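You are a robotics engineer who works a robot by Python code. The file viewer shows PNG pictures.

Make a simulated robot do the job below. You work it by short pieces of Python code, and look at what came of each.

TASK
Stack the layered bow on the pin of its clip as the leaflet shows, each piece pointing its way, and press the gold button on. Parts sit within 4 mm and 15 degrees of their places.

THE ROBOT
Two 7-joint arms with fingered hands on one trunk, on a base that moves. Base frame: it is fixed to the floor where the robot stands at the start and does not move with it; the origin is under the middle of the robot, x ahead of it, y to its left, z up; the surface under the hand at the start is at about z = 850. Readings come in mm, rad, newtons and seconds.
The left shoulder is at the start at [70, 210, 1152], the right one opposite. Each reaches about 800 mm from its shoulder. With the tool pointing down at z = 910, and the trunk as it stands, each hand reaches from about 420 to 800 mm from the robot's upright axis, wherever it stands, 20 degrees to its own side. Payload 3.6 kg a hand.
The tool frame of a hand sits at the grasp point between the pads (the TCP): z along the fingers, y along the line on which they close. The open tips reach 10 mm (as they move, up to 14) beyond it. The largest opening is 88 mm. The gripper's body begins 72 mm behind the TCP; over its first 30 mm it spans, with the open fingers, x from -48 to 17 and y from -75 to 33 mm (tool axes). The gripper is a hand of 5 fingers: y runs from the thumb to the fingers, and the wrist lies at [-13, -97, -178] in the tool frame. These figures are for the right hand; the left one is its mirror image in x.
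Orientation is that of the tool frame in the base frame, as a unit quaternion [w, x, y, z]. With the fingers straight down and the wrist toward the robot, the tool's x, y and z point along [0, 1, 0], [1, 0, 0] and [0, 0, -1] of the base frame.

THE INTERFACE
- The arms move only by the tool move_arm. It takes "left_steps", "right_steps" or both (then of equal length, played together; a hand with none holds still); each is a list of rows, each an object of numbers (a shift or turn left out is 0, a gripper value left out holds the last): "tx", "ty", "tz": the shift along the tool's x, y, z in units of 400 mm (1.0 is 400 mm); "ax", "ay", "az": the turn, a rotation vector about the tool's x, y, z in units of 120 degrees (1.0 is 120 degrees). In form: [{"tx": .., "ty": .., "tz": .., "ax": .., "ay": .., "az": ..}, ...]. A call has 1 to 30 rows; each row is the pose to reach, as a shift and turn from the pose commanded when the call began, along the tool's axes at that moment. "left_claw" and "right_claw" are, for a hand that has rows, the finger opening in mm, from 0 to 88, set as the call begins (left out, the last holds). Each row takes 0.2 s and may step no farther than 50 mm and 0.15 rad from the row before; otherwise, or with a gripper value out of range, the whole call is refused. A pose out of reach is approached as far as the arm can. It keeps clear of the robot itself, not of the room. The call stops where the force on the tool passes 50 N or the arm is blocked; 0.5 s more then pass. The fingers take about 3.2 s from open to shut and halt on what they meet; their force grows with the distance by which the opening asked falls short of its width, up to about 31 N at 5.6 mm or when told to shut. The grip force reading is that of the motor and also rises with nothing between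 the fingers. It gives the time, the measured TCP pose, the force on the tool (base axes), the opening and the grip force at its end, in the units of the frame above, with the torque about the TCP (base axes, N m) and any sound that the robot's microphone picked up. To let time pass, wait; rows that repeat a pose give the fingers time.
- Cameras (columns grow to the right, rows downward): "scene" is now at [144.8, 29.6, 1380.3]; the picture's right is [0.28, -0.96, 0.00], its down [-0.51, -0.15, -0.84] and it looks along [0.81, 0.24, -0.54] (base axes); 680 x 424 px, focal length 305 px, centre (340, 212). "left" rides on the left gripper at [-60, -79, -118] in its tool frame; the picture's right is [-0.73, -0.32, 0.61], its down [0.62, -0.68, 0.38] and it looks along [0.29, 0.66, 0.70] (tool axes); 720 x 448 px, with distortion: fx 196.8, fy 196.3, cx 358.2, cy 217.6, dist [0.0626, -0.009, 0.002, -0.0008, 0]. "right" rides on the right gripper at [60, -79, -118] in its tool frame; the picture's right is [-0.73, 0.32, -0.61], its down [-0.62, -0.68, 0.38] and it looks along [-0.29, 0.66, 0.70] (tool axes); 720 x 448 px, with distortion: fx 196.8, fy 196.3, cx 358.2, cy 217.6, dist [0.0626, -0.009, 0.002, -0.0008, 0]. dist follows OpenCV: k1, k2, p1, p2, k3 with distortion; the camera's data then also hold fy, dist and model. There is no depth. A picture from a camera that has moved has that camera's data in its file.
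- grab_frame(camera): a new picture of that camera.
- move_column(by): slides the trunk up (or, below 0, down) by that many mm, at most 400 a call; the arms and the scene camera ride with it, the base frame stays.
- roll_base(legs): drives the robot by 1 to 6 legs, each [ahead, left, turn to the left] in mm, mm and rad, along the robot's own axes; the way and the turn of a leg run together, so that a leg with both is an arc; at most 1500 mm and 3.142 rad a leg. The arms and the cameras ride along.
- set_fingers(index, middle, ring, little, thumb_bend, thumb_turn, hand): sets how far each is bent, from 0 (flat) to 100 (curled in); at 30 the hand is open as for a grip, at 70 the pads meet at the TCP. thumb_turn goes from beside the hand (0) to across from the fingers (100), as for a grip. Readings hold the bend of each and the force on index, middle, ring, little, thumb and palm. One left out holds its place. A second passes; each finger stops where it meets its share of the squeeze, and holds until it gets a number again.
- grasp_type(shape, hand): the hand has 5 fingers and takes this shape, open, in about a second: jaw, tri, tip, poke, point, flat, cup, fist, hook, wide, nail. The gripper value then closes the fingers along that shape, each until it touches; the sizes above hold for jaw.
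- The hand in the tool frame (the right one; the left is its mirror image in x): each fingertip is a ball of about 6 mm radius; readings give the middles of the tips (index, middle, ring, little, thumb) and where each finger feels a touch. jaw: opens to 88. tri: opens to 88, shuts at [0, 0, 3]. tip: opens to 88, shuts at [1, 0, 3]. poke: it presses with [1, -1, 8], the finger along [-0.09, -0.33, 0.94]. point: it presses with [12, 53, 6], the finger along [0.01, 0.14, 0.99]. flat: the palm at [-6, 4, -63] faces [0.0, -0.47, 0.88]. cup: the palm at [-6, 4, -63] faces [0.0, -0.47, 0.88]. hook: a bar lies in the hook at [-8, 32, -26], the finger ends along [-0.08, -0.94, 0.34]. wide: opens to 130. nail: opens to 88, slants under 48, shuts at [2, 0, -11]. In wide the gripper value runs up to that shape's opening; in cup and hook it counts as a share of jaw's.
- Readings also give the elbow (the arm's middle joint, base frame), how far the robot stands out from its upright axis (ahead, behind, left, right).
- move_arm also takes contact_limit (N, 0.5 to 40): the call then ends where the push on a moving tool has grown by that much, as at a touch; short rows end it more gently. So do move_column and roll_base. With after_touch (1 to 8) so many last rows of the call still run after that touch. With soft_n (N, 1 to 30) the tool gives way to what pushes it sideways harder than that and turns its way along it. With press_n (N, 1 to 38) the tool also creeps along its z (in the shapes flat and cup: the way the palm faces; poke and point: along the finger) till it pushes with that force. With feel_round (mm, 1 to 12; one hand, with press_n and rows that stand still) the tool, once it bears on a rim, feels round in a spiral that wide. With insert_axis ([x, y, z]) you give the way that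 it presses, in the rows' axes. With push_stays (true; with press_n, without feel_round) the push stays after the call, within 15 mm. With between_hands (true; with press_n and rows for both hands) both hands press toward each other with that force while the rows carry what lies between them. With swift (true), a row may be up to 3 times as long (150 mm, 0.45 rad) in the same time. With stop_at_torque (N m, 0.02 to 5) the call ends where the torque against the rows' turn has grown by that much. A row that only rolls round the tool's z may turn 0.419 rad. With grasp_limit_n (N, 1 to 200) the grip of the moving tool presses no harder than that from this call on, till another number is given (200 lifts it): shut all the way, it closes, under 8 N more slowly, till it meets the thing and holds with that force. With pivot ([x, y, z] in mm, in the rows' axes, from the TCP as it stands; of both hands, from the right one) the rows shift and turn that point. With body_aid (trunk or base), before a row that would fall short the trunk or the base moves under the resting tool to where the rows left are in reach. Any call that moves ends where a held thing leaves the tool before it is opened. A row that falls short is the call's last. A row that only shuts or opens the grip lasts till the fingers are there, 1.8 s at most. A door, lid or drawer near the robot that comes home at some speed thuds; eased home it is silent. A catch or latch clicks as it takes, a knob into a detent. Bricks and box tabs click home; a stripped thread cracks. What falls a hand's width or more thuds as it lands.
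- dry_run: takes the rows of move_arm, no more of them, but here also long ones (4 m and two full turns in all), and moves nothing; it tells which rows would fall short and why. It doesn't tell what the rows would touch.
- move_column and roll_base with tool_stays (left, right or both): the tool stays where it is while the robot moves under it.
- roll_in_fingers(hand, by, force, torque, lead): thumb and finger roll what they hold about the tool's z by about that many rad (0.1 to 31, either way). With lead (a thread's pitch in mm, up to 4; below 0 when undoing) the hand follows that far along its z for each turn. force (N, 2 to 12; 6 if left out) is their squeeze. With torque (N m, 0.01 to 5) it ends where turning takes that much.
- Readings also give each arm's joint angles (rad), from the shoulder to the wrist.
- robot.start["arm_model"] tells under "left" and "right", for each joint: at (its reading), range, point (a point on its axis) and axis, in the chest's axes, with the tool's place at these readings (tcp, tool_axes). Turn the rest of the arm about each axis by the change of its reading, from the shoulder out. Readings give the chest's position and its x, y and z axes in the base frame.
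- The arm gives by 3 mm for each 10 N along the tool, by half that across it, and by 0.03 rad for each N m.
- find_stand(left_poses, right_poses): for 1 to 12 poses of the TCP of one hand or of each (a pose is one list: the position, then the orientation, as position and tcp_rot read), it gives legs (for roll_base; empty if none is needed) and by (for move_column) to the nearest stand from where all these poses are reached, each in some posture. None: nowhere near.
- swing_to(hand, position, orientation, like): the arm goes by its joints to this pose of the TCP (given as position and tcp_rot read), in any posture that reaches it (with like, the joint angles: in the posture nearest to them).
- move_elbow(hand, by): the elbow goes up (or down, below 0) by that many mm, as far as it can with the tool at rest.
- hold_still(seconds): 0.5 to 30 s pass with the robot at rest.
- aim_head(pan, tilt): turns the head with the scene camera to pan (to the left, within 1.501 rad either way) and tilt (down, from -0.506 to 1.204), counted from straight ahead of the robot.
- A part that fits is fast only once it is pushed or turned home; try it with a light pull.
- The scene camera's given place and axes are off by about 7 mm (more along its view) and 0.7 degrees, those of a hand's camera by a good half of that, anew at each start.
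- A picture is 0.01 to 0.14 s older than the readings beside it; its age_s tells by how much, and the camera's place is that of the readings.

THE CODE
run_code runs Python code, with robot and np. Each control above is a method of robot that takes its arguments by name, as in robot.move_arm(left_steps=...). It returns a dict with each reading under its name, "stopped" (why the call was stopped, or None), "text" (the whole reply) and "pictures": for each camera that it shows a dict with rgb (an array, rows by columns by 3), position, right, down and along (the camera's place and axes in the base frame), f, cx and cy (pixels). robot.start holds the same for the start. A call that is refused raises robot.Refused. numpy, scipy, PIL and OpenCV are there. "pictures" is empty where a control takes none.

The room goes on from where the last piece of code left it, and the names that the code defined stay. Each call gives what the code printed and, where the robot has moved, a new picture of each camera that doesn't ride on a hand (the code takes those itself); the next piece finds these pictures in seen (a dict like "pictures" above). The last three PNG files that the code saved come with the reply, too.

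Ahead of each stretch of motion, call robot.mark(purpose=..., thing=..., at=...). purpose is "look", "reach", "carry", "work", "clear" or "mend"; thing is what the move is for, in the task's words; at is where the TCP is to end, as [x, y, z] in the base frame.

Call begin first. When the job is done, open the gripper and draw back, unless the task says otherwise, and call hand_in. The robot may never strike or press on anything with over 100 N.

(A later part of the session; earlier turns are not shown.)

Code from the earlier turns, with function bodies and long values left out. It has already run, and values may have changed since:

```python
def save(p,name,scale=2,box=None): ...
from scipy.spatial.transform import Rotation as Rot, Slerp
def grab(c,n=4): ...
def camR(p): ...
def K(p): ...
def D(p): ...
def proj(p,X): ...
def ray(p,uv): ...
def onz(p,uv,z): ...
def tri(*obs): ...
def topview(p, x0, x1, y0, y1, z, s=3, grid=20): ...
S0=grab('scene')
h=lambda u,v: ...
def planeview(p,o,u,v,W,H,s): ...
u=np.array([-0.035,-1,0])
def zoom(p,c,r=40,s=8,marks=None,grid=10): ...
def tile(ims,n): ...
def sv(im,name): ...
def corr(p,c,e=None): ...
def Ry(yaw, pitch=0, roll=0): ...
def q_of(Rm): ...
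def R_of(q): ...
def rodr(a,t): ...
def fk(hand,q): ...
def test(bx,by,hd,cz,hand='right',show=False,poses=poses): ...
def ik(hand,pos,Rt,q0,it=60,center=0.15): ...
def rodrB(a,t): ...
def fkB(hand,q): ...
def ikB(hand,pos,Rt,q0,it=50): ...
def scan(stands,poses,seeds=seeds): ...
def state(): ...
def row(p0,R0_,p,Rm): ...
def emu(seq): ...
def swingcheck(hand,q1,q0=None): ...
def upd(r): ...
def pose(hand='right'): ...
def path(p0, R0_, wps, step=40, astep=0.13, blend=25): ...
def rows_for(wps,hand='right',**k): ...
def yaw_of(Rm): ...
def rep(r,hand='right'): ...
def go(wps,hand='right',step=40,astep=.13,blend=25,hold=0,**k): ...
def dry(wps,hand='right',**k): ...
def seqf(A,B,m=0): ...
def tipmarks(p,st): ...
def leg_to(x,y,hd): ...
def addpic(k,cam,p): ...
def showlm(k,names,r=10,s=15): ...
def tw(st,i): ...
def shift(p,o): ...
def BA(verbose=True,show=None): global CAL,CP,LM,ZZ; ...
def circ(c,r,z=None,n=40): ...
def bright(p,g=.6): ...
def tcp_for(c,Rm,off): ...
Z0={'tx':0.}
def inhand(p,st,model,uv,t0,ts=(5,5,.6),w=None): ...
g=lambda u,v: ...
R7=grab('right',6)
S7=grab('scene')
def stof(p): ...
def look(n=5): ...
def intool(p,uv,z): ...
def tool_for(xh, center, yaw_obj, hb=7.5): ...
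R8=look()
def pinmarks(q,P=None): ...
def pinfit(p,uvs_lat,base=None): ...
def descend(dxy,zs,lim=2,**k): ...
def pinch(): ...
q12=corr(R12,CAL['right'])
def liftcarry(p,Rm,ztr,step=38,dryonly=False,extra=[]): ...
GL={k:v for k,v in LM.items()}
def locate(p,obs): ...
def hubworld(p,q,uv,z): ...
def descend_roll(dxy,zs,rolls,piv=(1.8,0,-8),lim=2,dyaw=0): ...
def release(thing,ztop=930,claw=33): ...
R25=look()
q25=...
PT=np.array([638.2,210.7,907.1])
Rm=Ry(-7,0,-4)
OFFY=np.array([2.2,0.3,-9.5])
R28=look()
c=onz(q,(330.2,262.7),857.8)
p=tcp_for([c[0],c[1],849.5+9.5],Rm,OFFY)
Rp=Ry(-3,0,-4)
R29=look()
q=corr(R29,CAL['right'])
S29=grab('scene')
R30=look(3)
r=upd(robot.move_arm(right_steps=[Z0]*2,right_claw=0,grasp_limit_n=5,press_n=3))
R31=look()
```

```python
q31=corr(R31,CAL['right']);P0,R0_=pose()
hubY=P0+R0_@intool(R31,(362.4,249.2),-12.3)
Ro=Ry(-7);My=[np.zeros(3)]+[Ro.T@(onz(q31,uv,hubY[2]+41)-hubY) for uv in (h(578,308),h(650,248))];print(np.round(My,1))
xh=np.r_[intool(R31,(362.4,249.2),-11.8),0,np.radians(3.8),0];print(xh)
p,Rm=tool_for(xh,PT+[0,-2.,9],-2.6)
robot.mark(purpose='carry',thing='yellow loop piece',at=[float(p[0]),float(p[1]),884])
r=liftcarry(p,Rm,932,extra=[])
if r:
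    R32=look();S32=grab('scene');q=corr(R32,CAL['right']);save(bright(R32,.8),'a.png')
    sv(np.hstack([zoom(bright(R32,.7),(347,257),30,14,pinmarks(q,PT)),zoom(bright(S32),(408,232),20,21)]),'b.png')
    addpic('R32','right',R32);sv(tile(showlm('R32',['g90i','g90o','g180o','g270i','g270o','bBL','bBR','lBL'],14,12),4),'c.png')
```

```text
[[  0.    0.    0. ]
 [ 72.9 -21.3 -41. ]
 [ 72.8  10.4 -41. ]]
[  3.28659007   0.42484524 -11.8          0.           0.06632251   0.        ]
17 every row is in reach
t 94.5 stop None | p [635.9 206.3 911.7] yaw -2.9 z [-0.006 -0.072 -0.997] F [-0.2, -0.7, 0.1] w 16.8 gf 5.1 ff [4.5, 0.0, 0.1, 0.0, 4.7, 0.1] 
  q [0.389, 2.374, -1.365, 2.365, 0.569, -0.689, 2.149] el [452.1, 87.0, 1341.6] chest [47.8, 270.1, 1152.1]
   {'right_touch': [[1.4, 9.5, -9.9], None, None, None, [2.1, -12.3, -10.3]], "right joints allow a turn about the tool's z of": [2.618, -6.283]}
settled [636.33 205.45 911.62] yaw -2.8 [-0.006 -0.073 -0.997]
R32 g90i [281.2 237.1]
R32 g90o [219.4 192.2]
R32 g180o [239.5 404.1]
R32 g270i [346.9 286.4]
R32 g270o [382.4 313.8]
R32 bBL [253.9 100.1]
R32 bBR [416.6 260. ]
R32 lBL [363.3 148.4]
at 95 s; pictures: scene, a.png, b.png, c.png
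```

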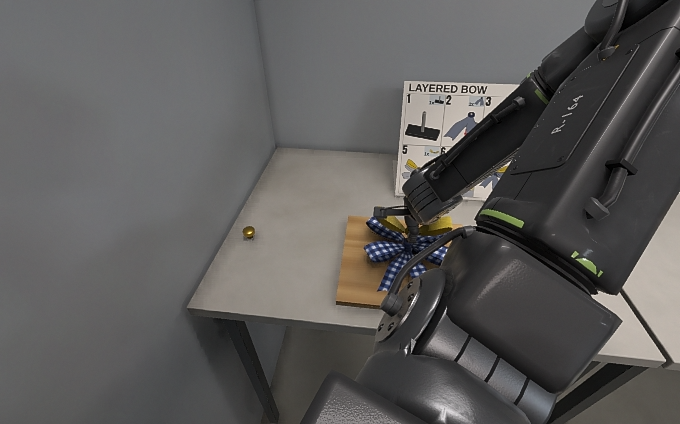

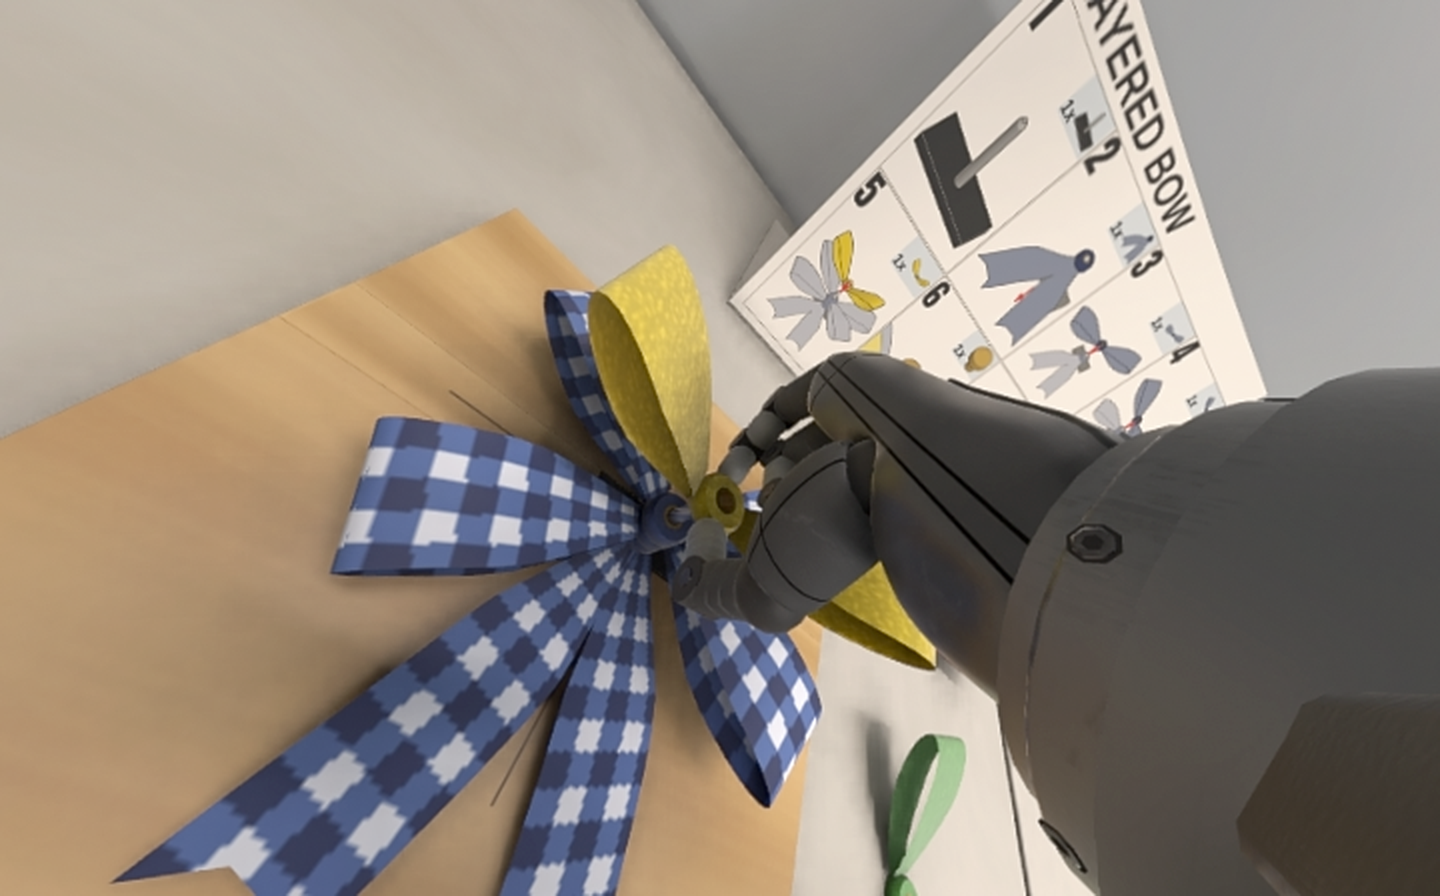

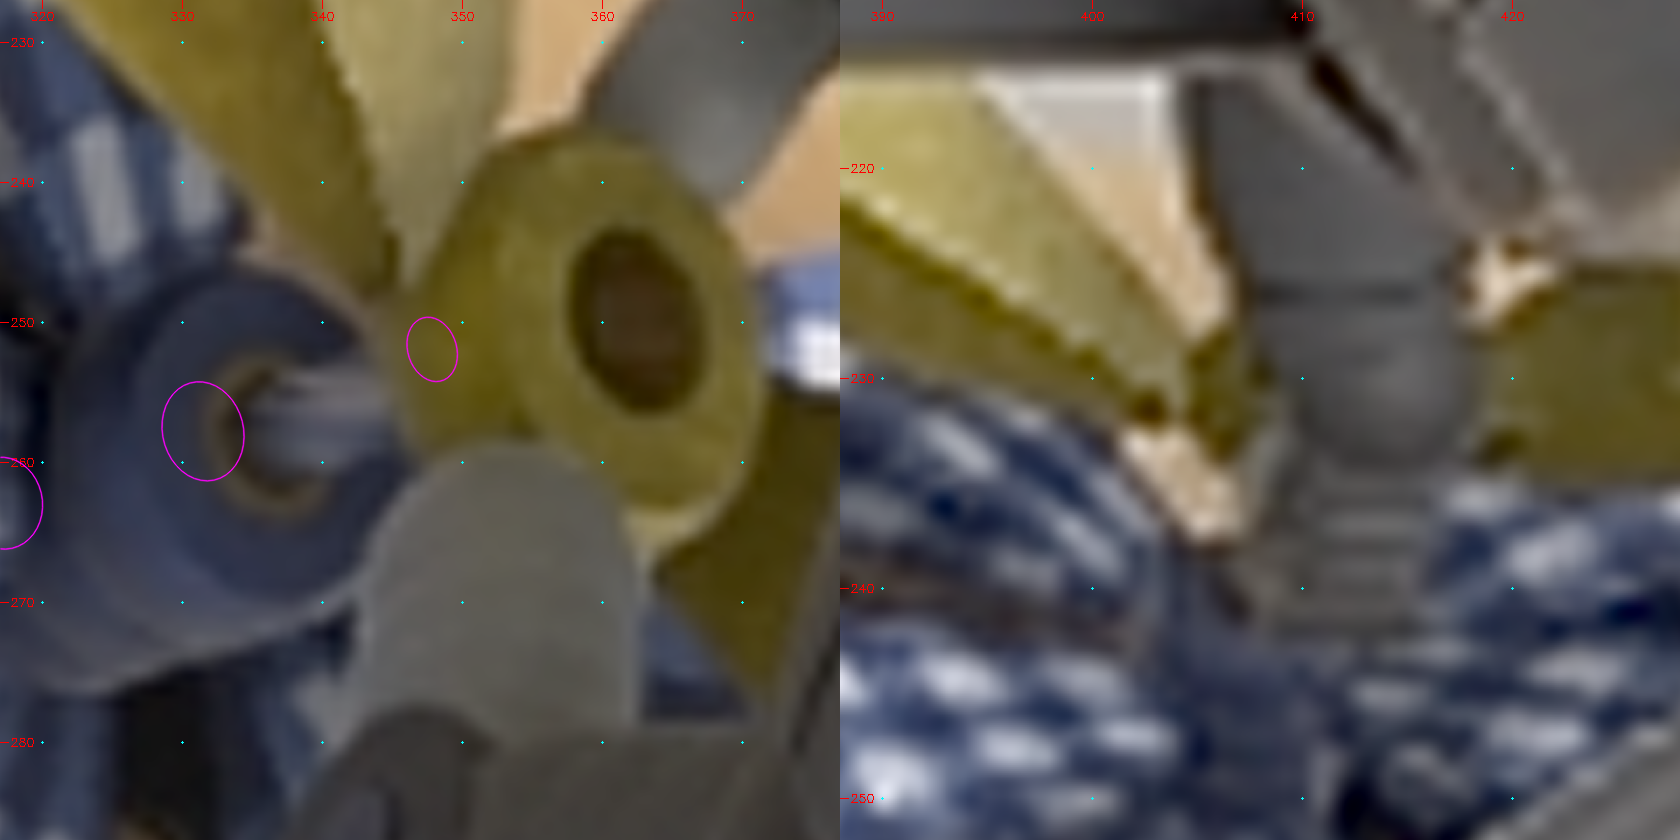

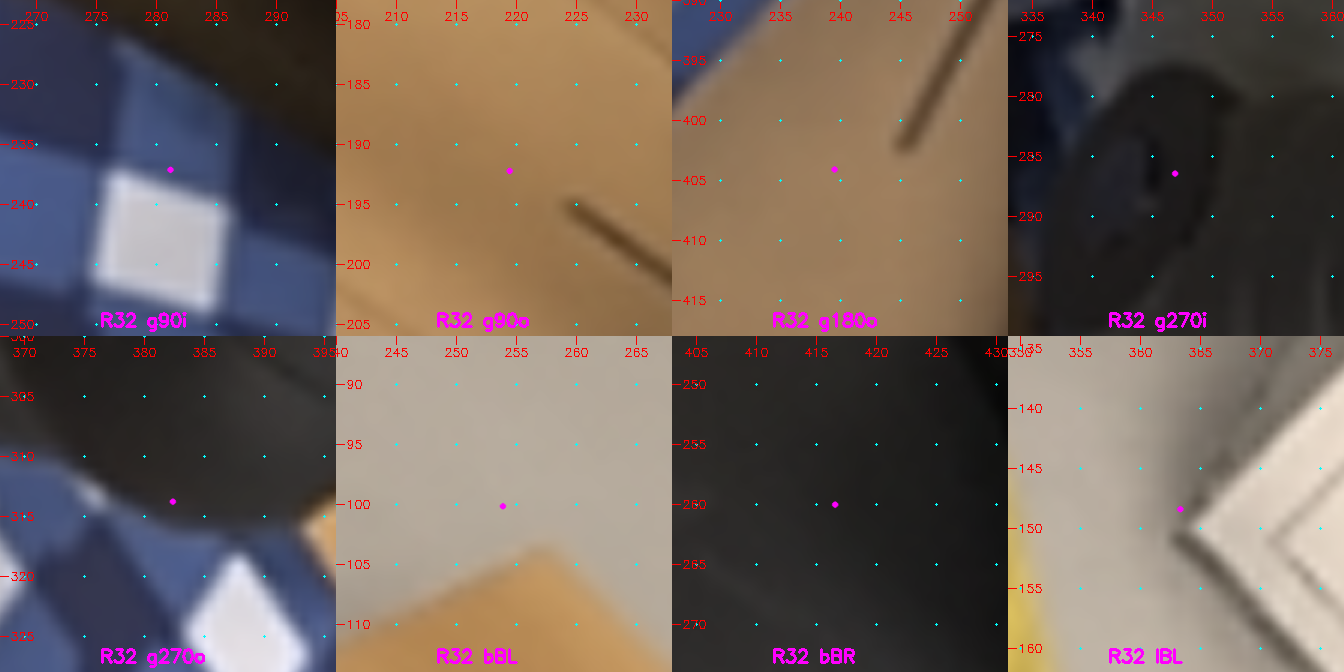

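```python
GL['pin_eye']=np.array([638.6,210.3,887.5])
q32=locate(R32,dict(g90o=(224.0,194.8),g180o=(245.0,402.8),bBL=(257.5,103.2),pin_eye=(336.3,258.1)))
q29=corr(R29,CAL['right']);hc=onz(q29,(358.4,249.8),858)
def ony(q,uv,y):
    o=Ro.T@(q['position']-hc);d=Ro.T@ray(q,uv);return o+d*(y-o[1])/d[1]
My=np.array([np.zeros(3),ony(q29,h(567,317),-18.5),ony(q29,h(640,258),18),ony(q29,h(927,650),-18.5)]);print(My.round(1))
x31=inhand(R31,stof(R31),My[:3],np.array([(362.4,249.2),h(578,308),h(650,248)]),[3,0,-12.3],w=[2,.5,.3])
x32=inhand(R32,stof(R32),My,np.array([(362.6,249.9),h(596,291),h(670,246),h(936,668)]),[3,0,-11.9],w=[2,.5,.3,.5])
for z in (-12.4,-11.8,-11.2): print(z,hubworld(R32,q32,(362.6,249.9),z))
P0,R0_=pose();Rw=R0_@Rot.from_rotvec(x32[3:]).as_matrix();print('piece axis',Rw[:,2],'yaw',yaw_of(Rw))
sv(zoom(bright(R32),(347,257),30,14,pinmarks(q32,PT)+[(proj(q32,circ(PT,3,894)),(0,255,0))]),'b.png')
```

```text
cam shift [-0.68  2.49  1.04] [-0.01 -0.19  0.1 ] res [[0.1, -0.1], [0.0, 0.0], [-0.5, 0.0], [-0.1, 0.0]]
[[  0.    0.    0. ]
 [ 72.6 -18.5 -37.7]
 [ 72.5  18.  -34.8]
 [-69.4 -18.5 -38. ]]
in hand [  3.95  -0.43 -12.92] rot deg [-0.4  3.7  0.9] res px [-0.1 -0.1  0.   0.   0.1  0.5]
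in hand [  3.55  -0.66 -12.76] rot deg [1.  4.8 4.8] res px [-0.2 -0.2  0.2  0.1 -0.3  0.6  0.1  0.2]
-12.4 [635.31919578 212.45869063 924.43604889]
-11.8 [635.75094727 212.06040816 923.85932952]
-11.2 [636.18269877 211.66212568 923.28261015]
piece axis [-0.01509668  0.01228948 -0.99981051] yaw -7.66843704031483
at 95 s; pictures: b.png
```

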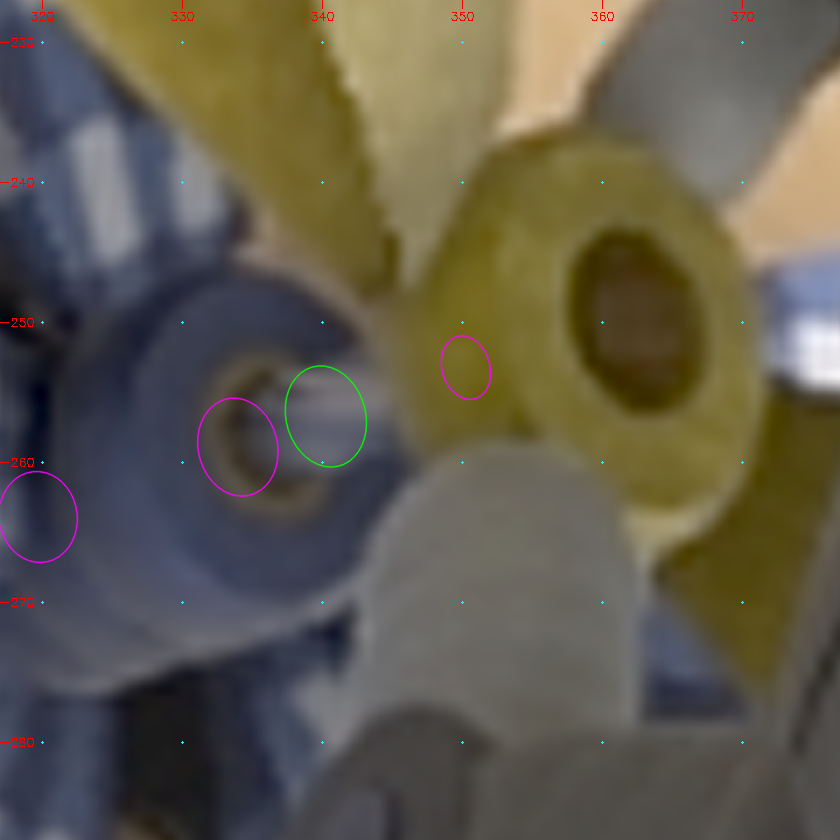

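```python
zs=[1,2.5,4.5,6.5,8,9,10,11,12,13,14.5,16.5,19.5,22.5,25,26.5]
r=descend_roll([2.6,-1.5],zs,[0]*len(zs),piv=(3.4,0,-8),dyaw=4.5)
R33=look();q=corr(R33,CAL['right'])
sv(zoom(bright(R33),(355,252),35,12),'a.png');sv(topview(q,480,740,90,330,900,s=4),'b.png')
```

```text
every row is in reach
t 98.5 stop stopped in row 16 (right hand): the force on the tool changed by as much as was asked; the commanded pose now lies on the row's line, as far along as the tool got | p [639.9 204.3 887.3] yaw 1.5 z [-0.    -0.072 -0.997] F [0.0, 0.0, 0.6] w 16.3 gf 5.0 ff [4.5, 0.1, 0.0, 0.1, 4.8, 0.0] 
  q [0.445, 2.297, -1.454, 2.323, 0.44, -0.679, 2.145] el [463.6, 74.4, 1318.9] chest [47.7, 270.1, 1152.1]
   {'right_touch': [[1.0, 9.2, -10.3], None, None, None, [3.2, -11.5, -11.3]], "right joints allow a turn about the tool's z of": [2.793, -6.283], 'stopped in row 16 (right hand)': "the force on the tool changed by as much as was asked; the commanded pose now lies on the row's line, as far along as the tool got"}
settled [639.48 204.01 887.94] yaw 1.4 [-0.001 -0.074 -0.997]
at 98 s; pictures: scene, a.png, b.png
```

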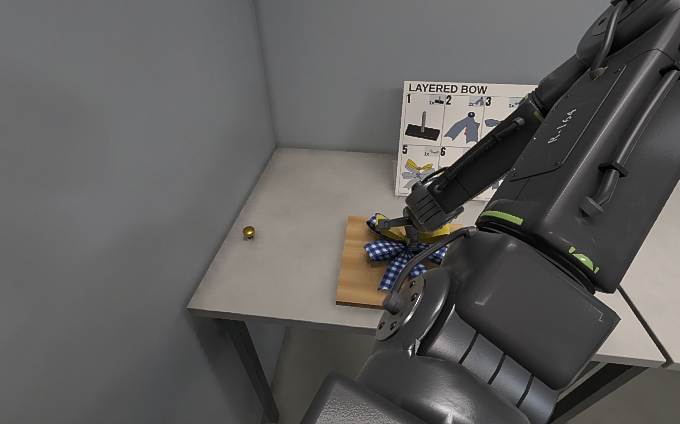

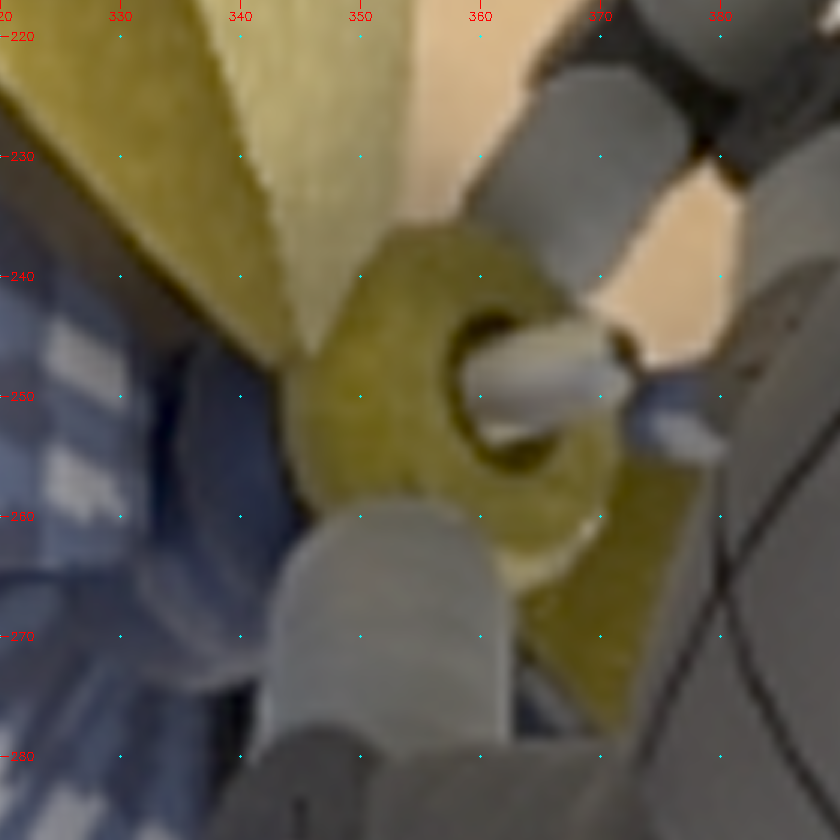

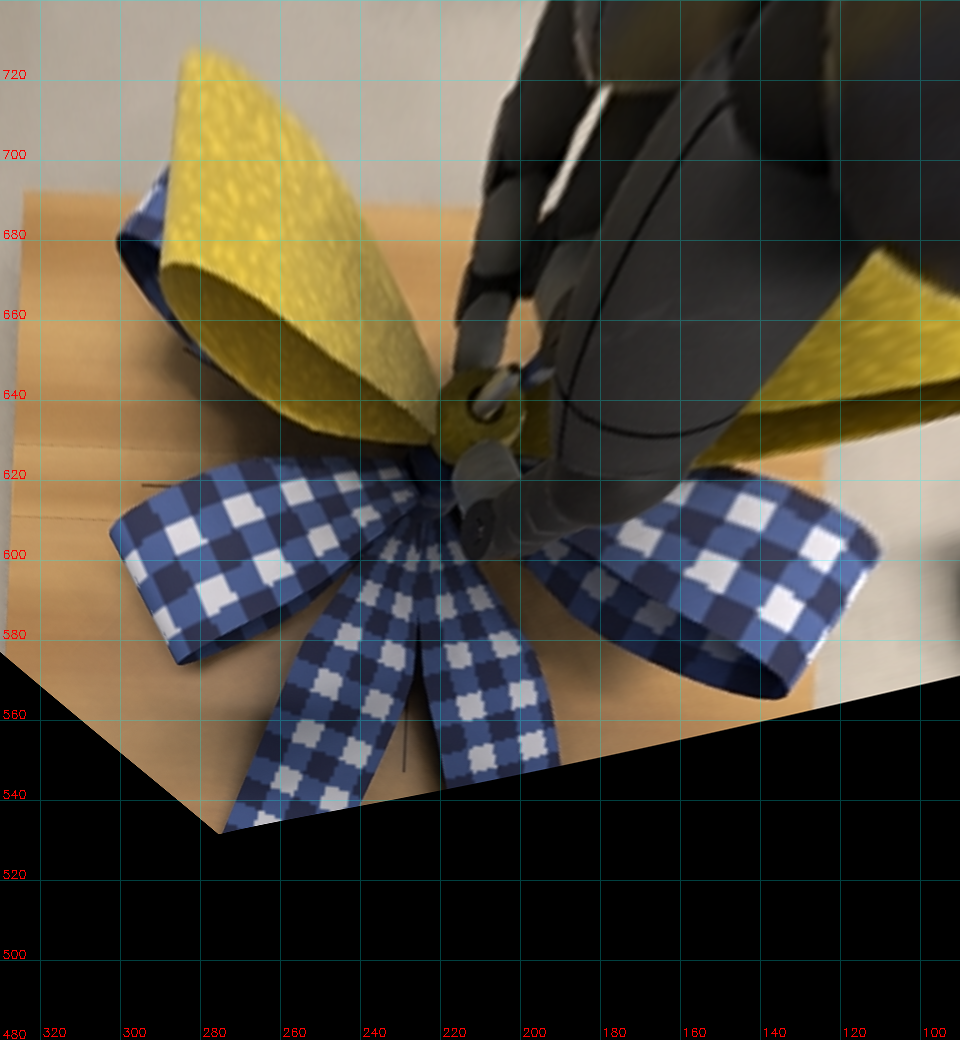

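```python
P0,Rm=pose()
robot.mark(purpose='clear',thing='yellow loop piece',at=(P0+[0,0,48]).tolist())
rows=[row(P0,Rm,P0+[0,0,z],Rm) for z in (0,0.5,2,6,15,28,41,48)]
r=upd(robot.move_arm(right_steps=rows,right_claw=33));rep(r)
R34=look();q=corr(R34,CAL['right'])
sv(topview(q,480,740,90,330,896,s=4),'b.png');sv(zoom(bright(R34),(335,262),30,14),'a.png')
addpic('R34','right',R34);sv(tile(showlm('R34',['g90o','g180o','bBL','bFR'],14,12),4),'c.png')
```

```text
t 101.4 stop None | p [637.8 204.1 935.9] yaw 1.5 z [-0.    -0.072 -0.997] F [0.3, -0.8, 0.1] w 32.6 gf 0.1 ff [0.0, 0.1, 0.1, 0.1, 0.1, 0.0] 
  q [0.375, 2.466, -1.351, 2.365, 0.597, -0.571, 2.066] el [432.4, 91.9, 1359.6] chest [47.6, 270.2, 1152.1]
   {"right joints allow a turn about the tool's z of": [2.793, -6.283]}
settled [639.12 204.35 934.66] yaw 1.4 [-0.003 -0.074 -0.997]
R34 g90o [217.1 199.7]
R34 g180o [215.2 394.7]
R34 bBL [257.5 118.6]
R34 bFR [329.4 604. ]
at 101 s; pictures: scene, b.png, a.png, c.png
```

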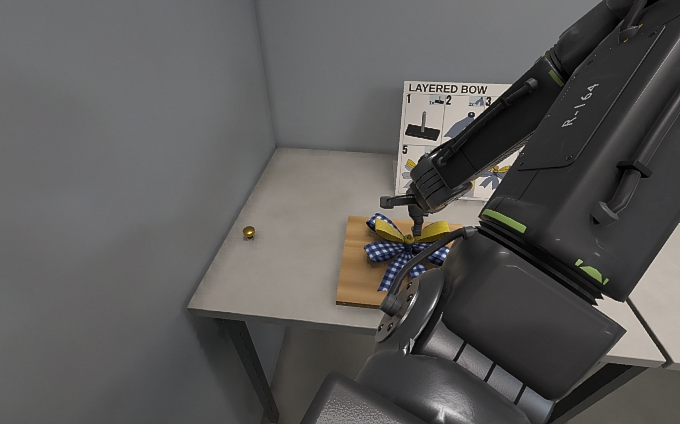

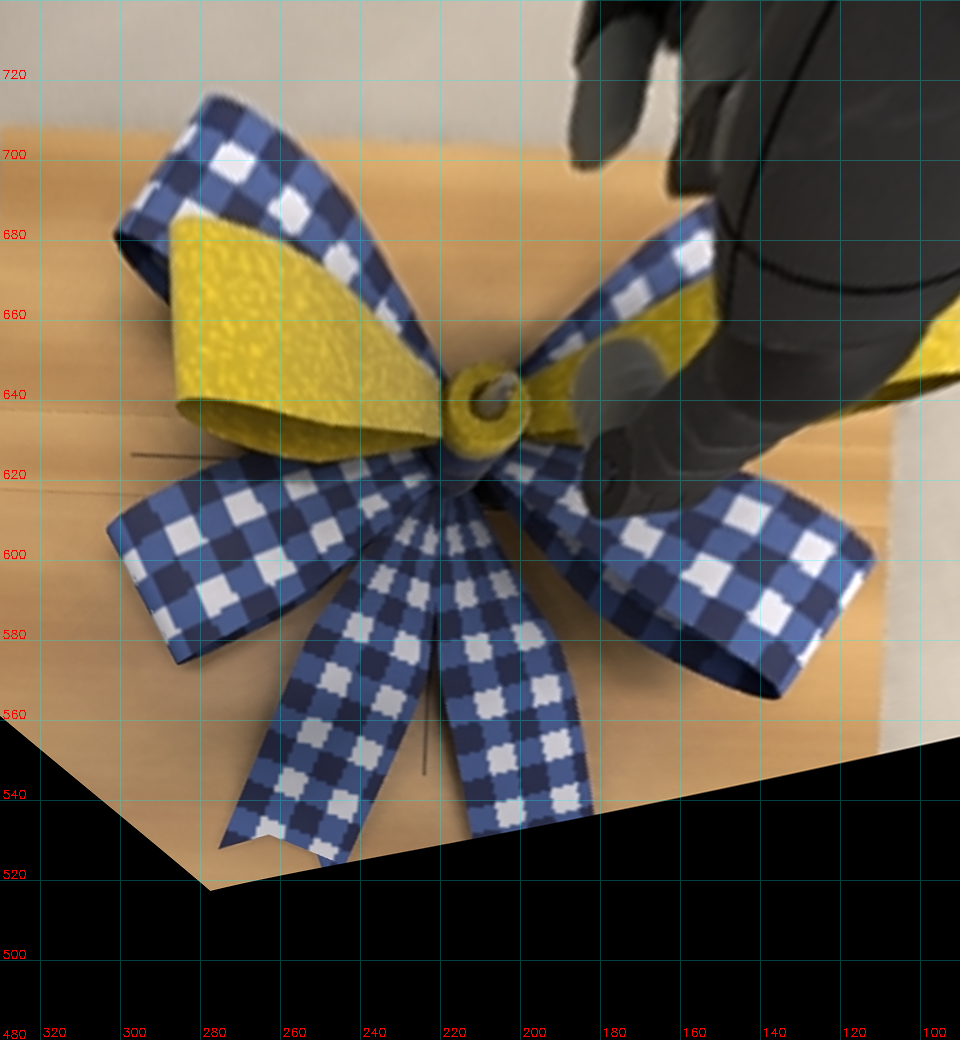

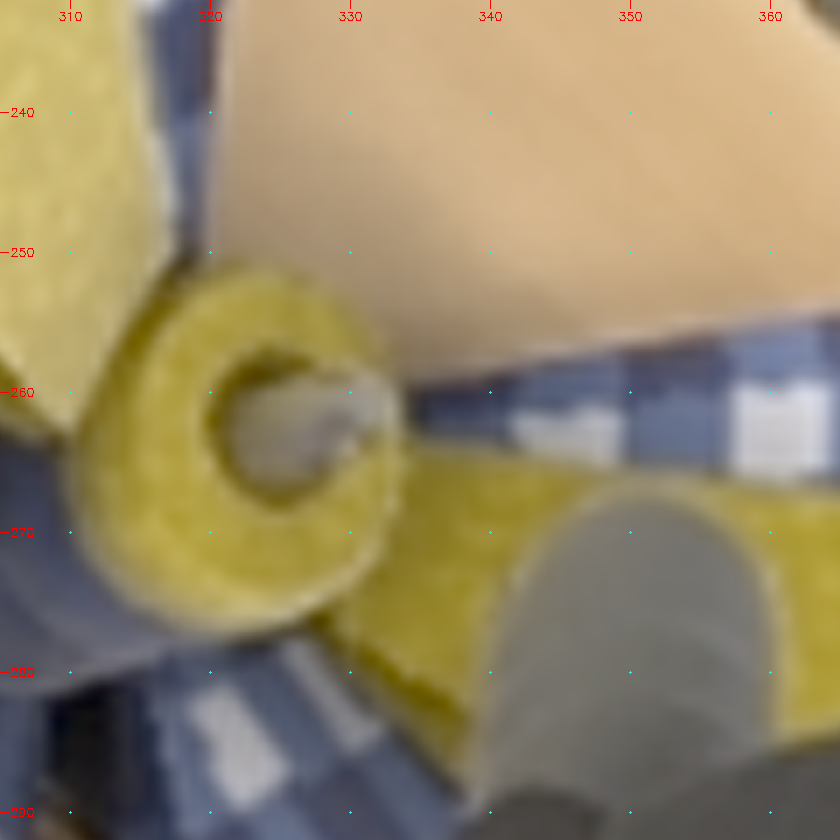

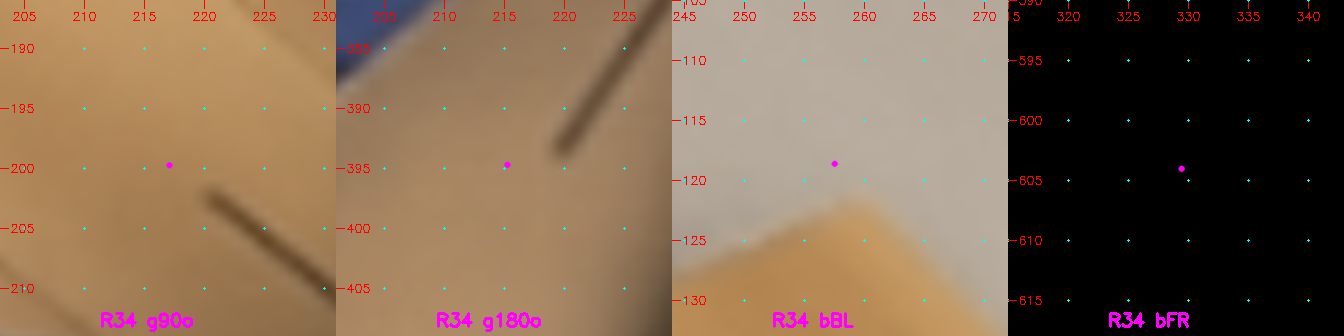

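```python
GL['pintip']=PT
q34=locate(R34,dict(g90o=(220.0,202.0),g180o=(219.4,394.0),bBL=(259.8,121.3)))
print('yellow eyelet',[onz(q34,(324.6,262.5),z).round(1) for z in (895,896,897)],'pin tip',onz(q34,(331.8,260.7),907.1))
B0=tri((CP['R7'],(301.5,66.5)),(CP['S7'],(248.3,231.0)),(CP['L0'],(354.7,222.9)),(CP['S0'],(193.6,250.6)));print(B0)
def btnmarks(q,c,prof,Rm=np.eye(3),col=(255,0,255)):
    return [(proj(q,np.array(c)+circ([0,0,0],r_,z)@Rm.T),col) for r_,z in prof]
prof=[(6.5,0),(6.5,14),(12.5,17),(12.5,24),(6,28)]
cb=np.array([B0[0][0],B0[0][1],850])
q8=locate(R8,dict(blue1=(356.3,126.3),bFL=(244.5,105.6),g240i=h(584,602),g240o=h(424,746),g270i=h(625,633),g270o=h(561,834),g300i=h(672,633),g300o=h(703,804)))
ims=[]
for p_,q_ in ((R7,CP['R7']),(R8,q8),(S7,CP['S7']),(S0,CP['S0'])):
    uv=proj(q_,cb+[0,0,14])[0];ims.append(zoom(bright(p_,.8),uv,16,12))
for p_,q_ in ((R7,CP['R7']),(R8,q8),(S7,CP['S7']),(S0,CP['S0'])):
    uv=proj(q_,cb+[0,0,14])[0];ims.append(zoom(bright(p_,.8),uv,16,12,btnmarks(q_,cb,prof)))
sv(tile(ims,4),'a.png')
TL=GL['lTL'];v=GL['lBL']-TL;v/=np.linalg.norm(v)
sv(planeview(q25|{'rgb':R25['rgb']},TL+95*u+150*v,u,v,230,150,6),'b.png')
```

```text
cam shift [-0.66  2.01  1.53] [ 0.01 -0.09  0.11] res [[0.1, -0.0], [-0.0, 0.0], [-0.5, -0.1]]
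yellow eyelet [array([640.1, 209.4, 895. ]), array([639.6, 209.8, 896. ]), array([639. , 210.2, 897. ])] pin tip [639.14407583 209.43023347 907.1       ]
(array([661.9, 575. , 866.4]), array([0.1, 0.2, 0.2, 0.1]))
cam shift [ 0.72 -1.34  0.31] [-0.12  0.09  0.07] res [[0.0, -0.1], [-0.2, 0.3], [0.1, 0.2], [-0.3, -0.0], [0.2, -0.1], [0.1, -0.0], [0.2, 0.2], [-0.2, -0.1]]
at 101 s; pictures: a.png, b.png
```

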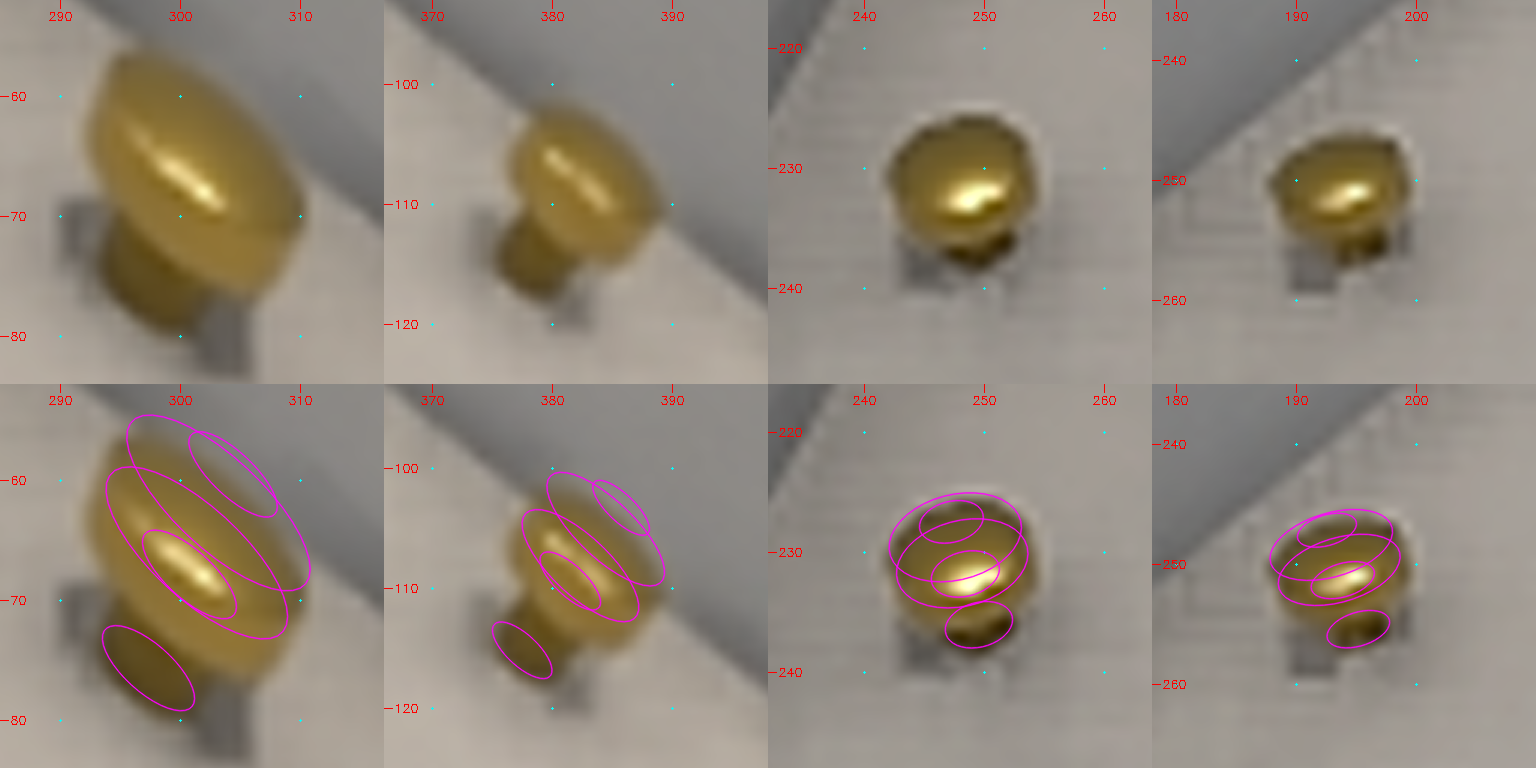

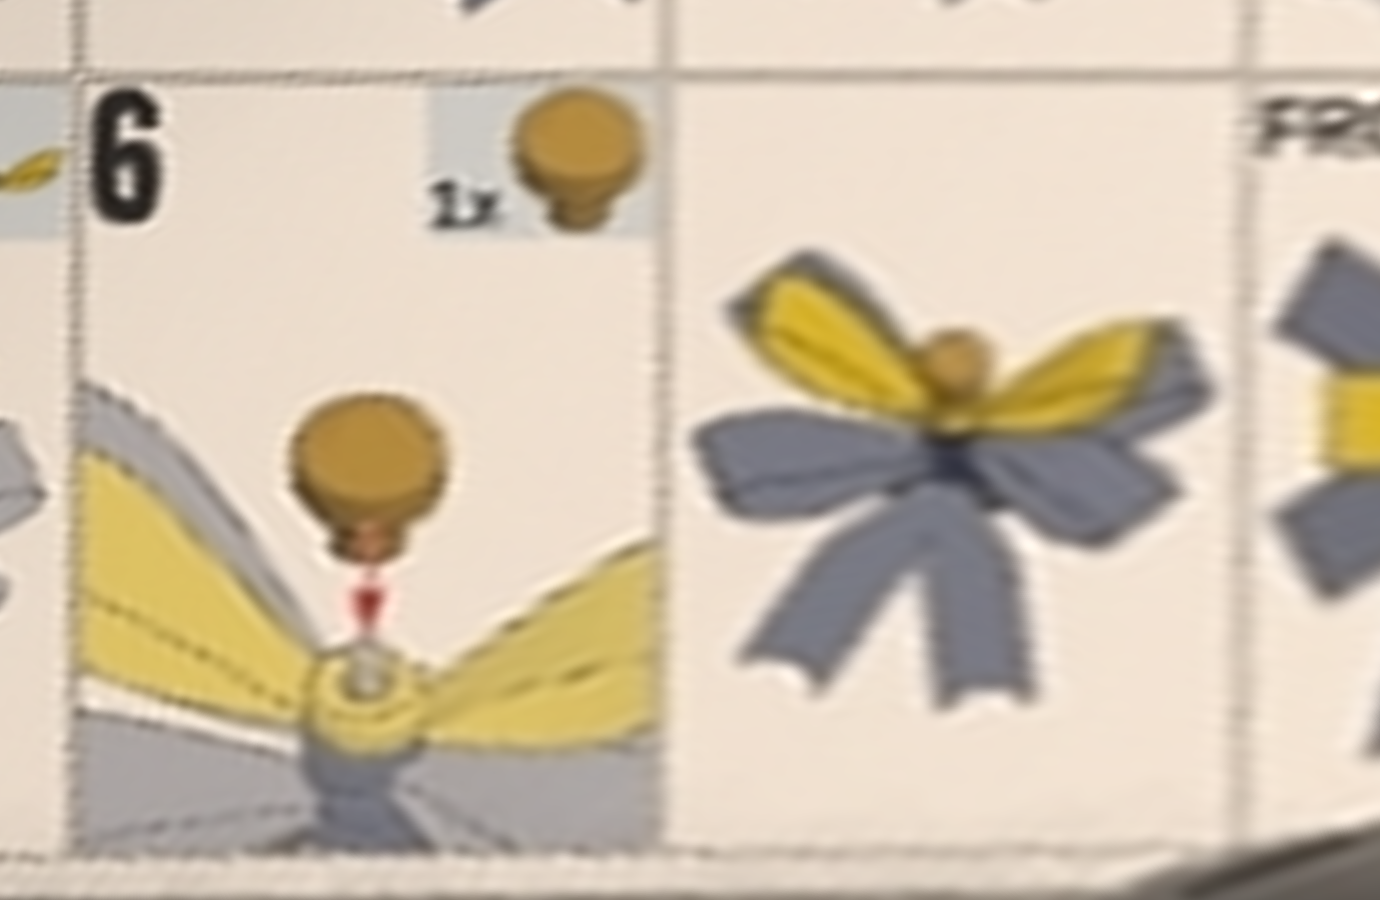

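```python
# wall corner: a vertical line seen from several places
obs=[(CP['R2'],h(762,0)),(CP['R2'],h(660,172)),(CP['R7'],h(1345,0)),(CP['R7'],h(900,298)),(corr(R28,CAL['right']),h(698,0)),(CP['S0'],h(466,2)),(CP['S2'],h(474,2))]
A=[];b=[]
for q_,uv in obs:
    d=ray(q_,uv)[:2];n=np.array([-d[1],d[0]])/np.linalg.norm(d);A.append(n);b.append(n@q_['position'][:2])
W=np.linalg.lstsq(np.array(A),np.array(b),rcond=None)[0];print('corner',W,(np.array(A)@W-b).round(1),'wall y at 660',W[1]+(W[0]-660)*np.tan(np.radians(2.5)))
print('table edge',onz(CP['R2'],h(0,284),850),onz(CP['R2'],h(649,197),850),onz(q12,h(505,102),850))
S34=grab('scene');qs=corr(S34,CAL['scene']);cpos=corr(R34,CAL['right'])['position'];print(cpos)
mk=[(proj(qs,cpos+[0,dy,0]),(255,0,255)) for dy in (0,10,20,30)]
prof=[(6.7,0),(13.2,12),(13.2,20.5),(7,23)]
sv(np.hstack([zoom(bright(S34),(400,205),30,10,mk),zoom(bright(R7,.8),(301,68),15,20,btnmarks(CP['R7'],cb,prof))]),'a.png')
```

```text
corner [1112.1544377   621.56852466] [ 1.8  0.2 -0.6 -0.9 -2.3 -0.3  2. ] wall y at 660 641.3100137472452
table edge [736.56657725 627.65552866 850.        ] [1100.63703273  613.52519037  850.        ] [467.35975307 634.55734996 850.        ]
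[ 558.55410447  272.57535016 1047.12930035]
at 101 s; pictures: a.png
```

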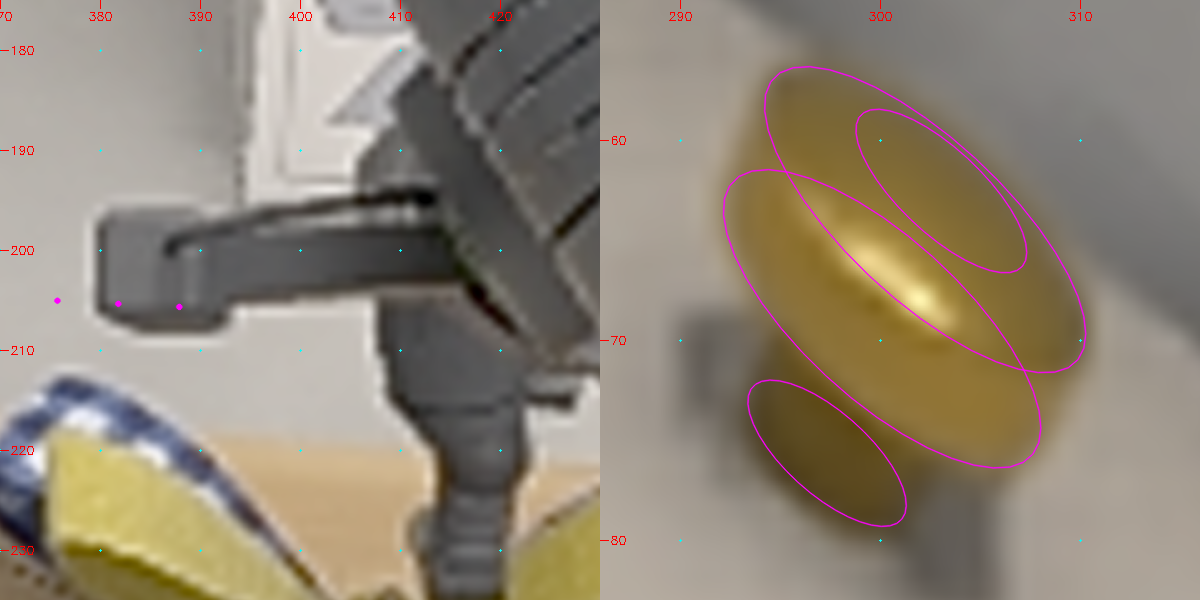

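```python
Rm=Ry(30);cB=np.array([661.9,575.0,866.0])
p=tcp_for([cB[0],cB[1],890],Rm,[2.6,0,0]);P0,R0_=pose()
w=[(P0+[3,40,28],Ry(5,0,-3)),(P0+[6,140,28],Ry(12)),(p+[0,-20,35],Rm),(p,Rm)]
for yw in (10,20,30):
    rows=rows_for(w,step=42)+[row(P0,R0_,a,b) for a,b in [(p-[0,0,38],Rm),(p+[0,-10,60],Rm),([640,300,965],Ry(yw)),([640,230,960],Ry(yw)),([637,207,920],Ry(yw)),([637,207,895],Ry(yw))]]
    print(len(rows),robot.dry_run(right_steps=rows)['text'].split('\n')[0])
```

```text
18 every row is in reach
18 every row is in reach
18 every row is in reach
at 101 s; pictures: scene
```

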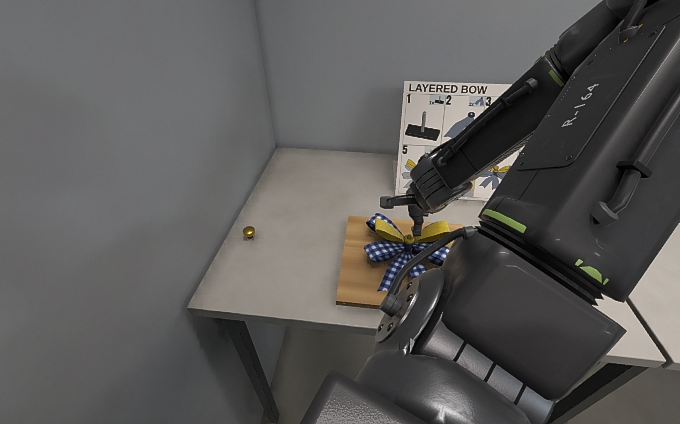

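```python
robot.mark(purpose='reach',thing='gold button',at=[float(p[0]),float(p[1]),856])
r=go(w,step=42,hold=1,right_claw=38);print(r['right_fingertips'])
R35=look();q=corr(R35,CAL['right']);save(bright(R35,.8),'a.png');S35=grab('scene')
prof=[(6.7,0),(13.2,12),(13.2,20.5)]
sv(np.hstack([zoom(bright(R35,.8),(345,258),35,10),zoom(bright(R35,.8),(345,258),35,10,btnmarks(q,cb,prof))]),'b.png')
```

```text
t 104.3 stop None | p [663.4 573.7 889.7] yaw 30.3 z [ 0.006 -0.001 -1.   ] F [0.2, -0.1, -0.5] w 36.8 gf 0.0 ff [0.0, 0.0, 0.1, 0.0, 0.0, 0.1] 
  q [-0.857, 2.166, 0.283, 1.777, 0.995, -0.738, 1.688] el [555.4, 281.2, 1247.4] chest [47.2, 269.6, 1152.8]
   {"right joints allow a turn about the tool's z of": [1.396, -0.524]}
[[1.7, 24.5, -9.9], [-6.3, -3.0, -39.9], [-21.1, -6.1, -45.7], [-29.2, -6.6, -51.5], [0.5, -24.7, -11.3]]
settled [664.4  572.48 890.62] yaw 30.3 [ 0.005 -0.002 -1.   ]
at 104 s; pictures: scene, a.png, b.png
```

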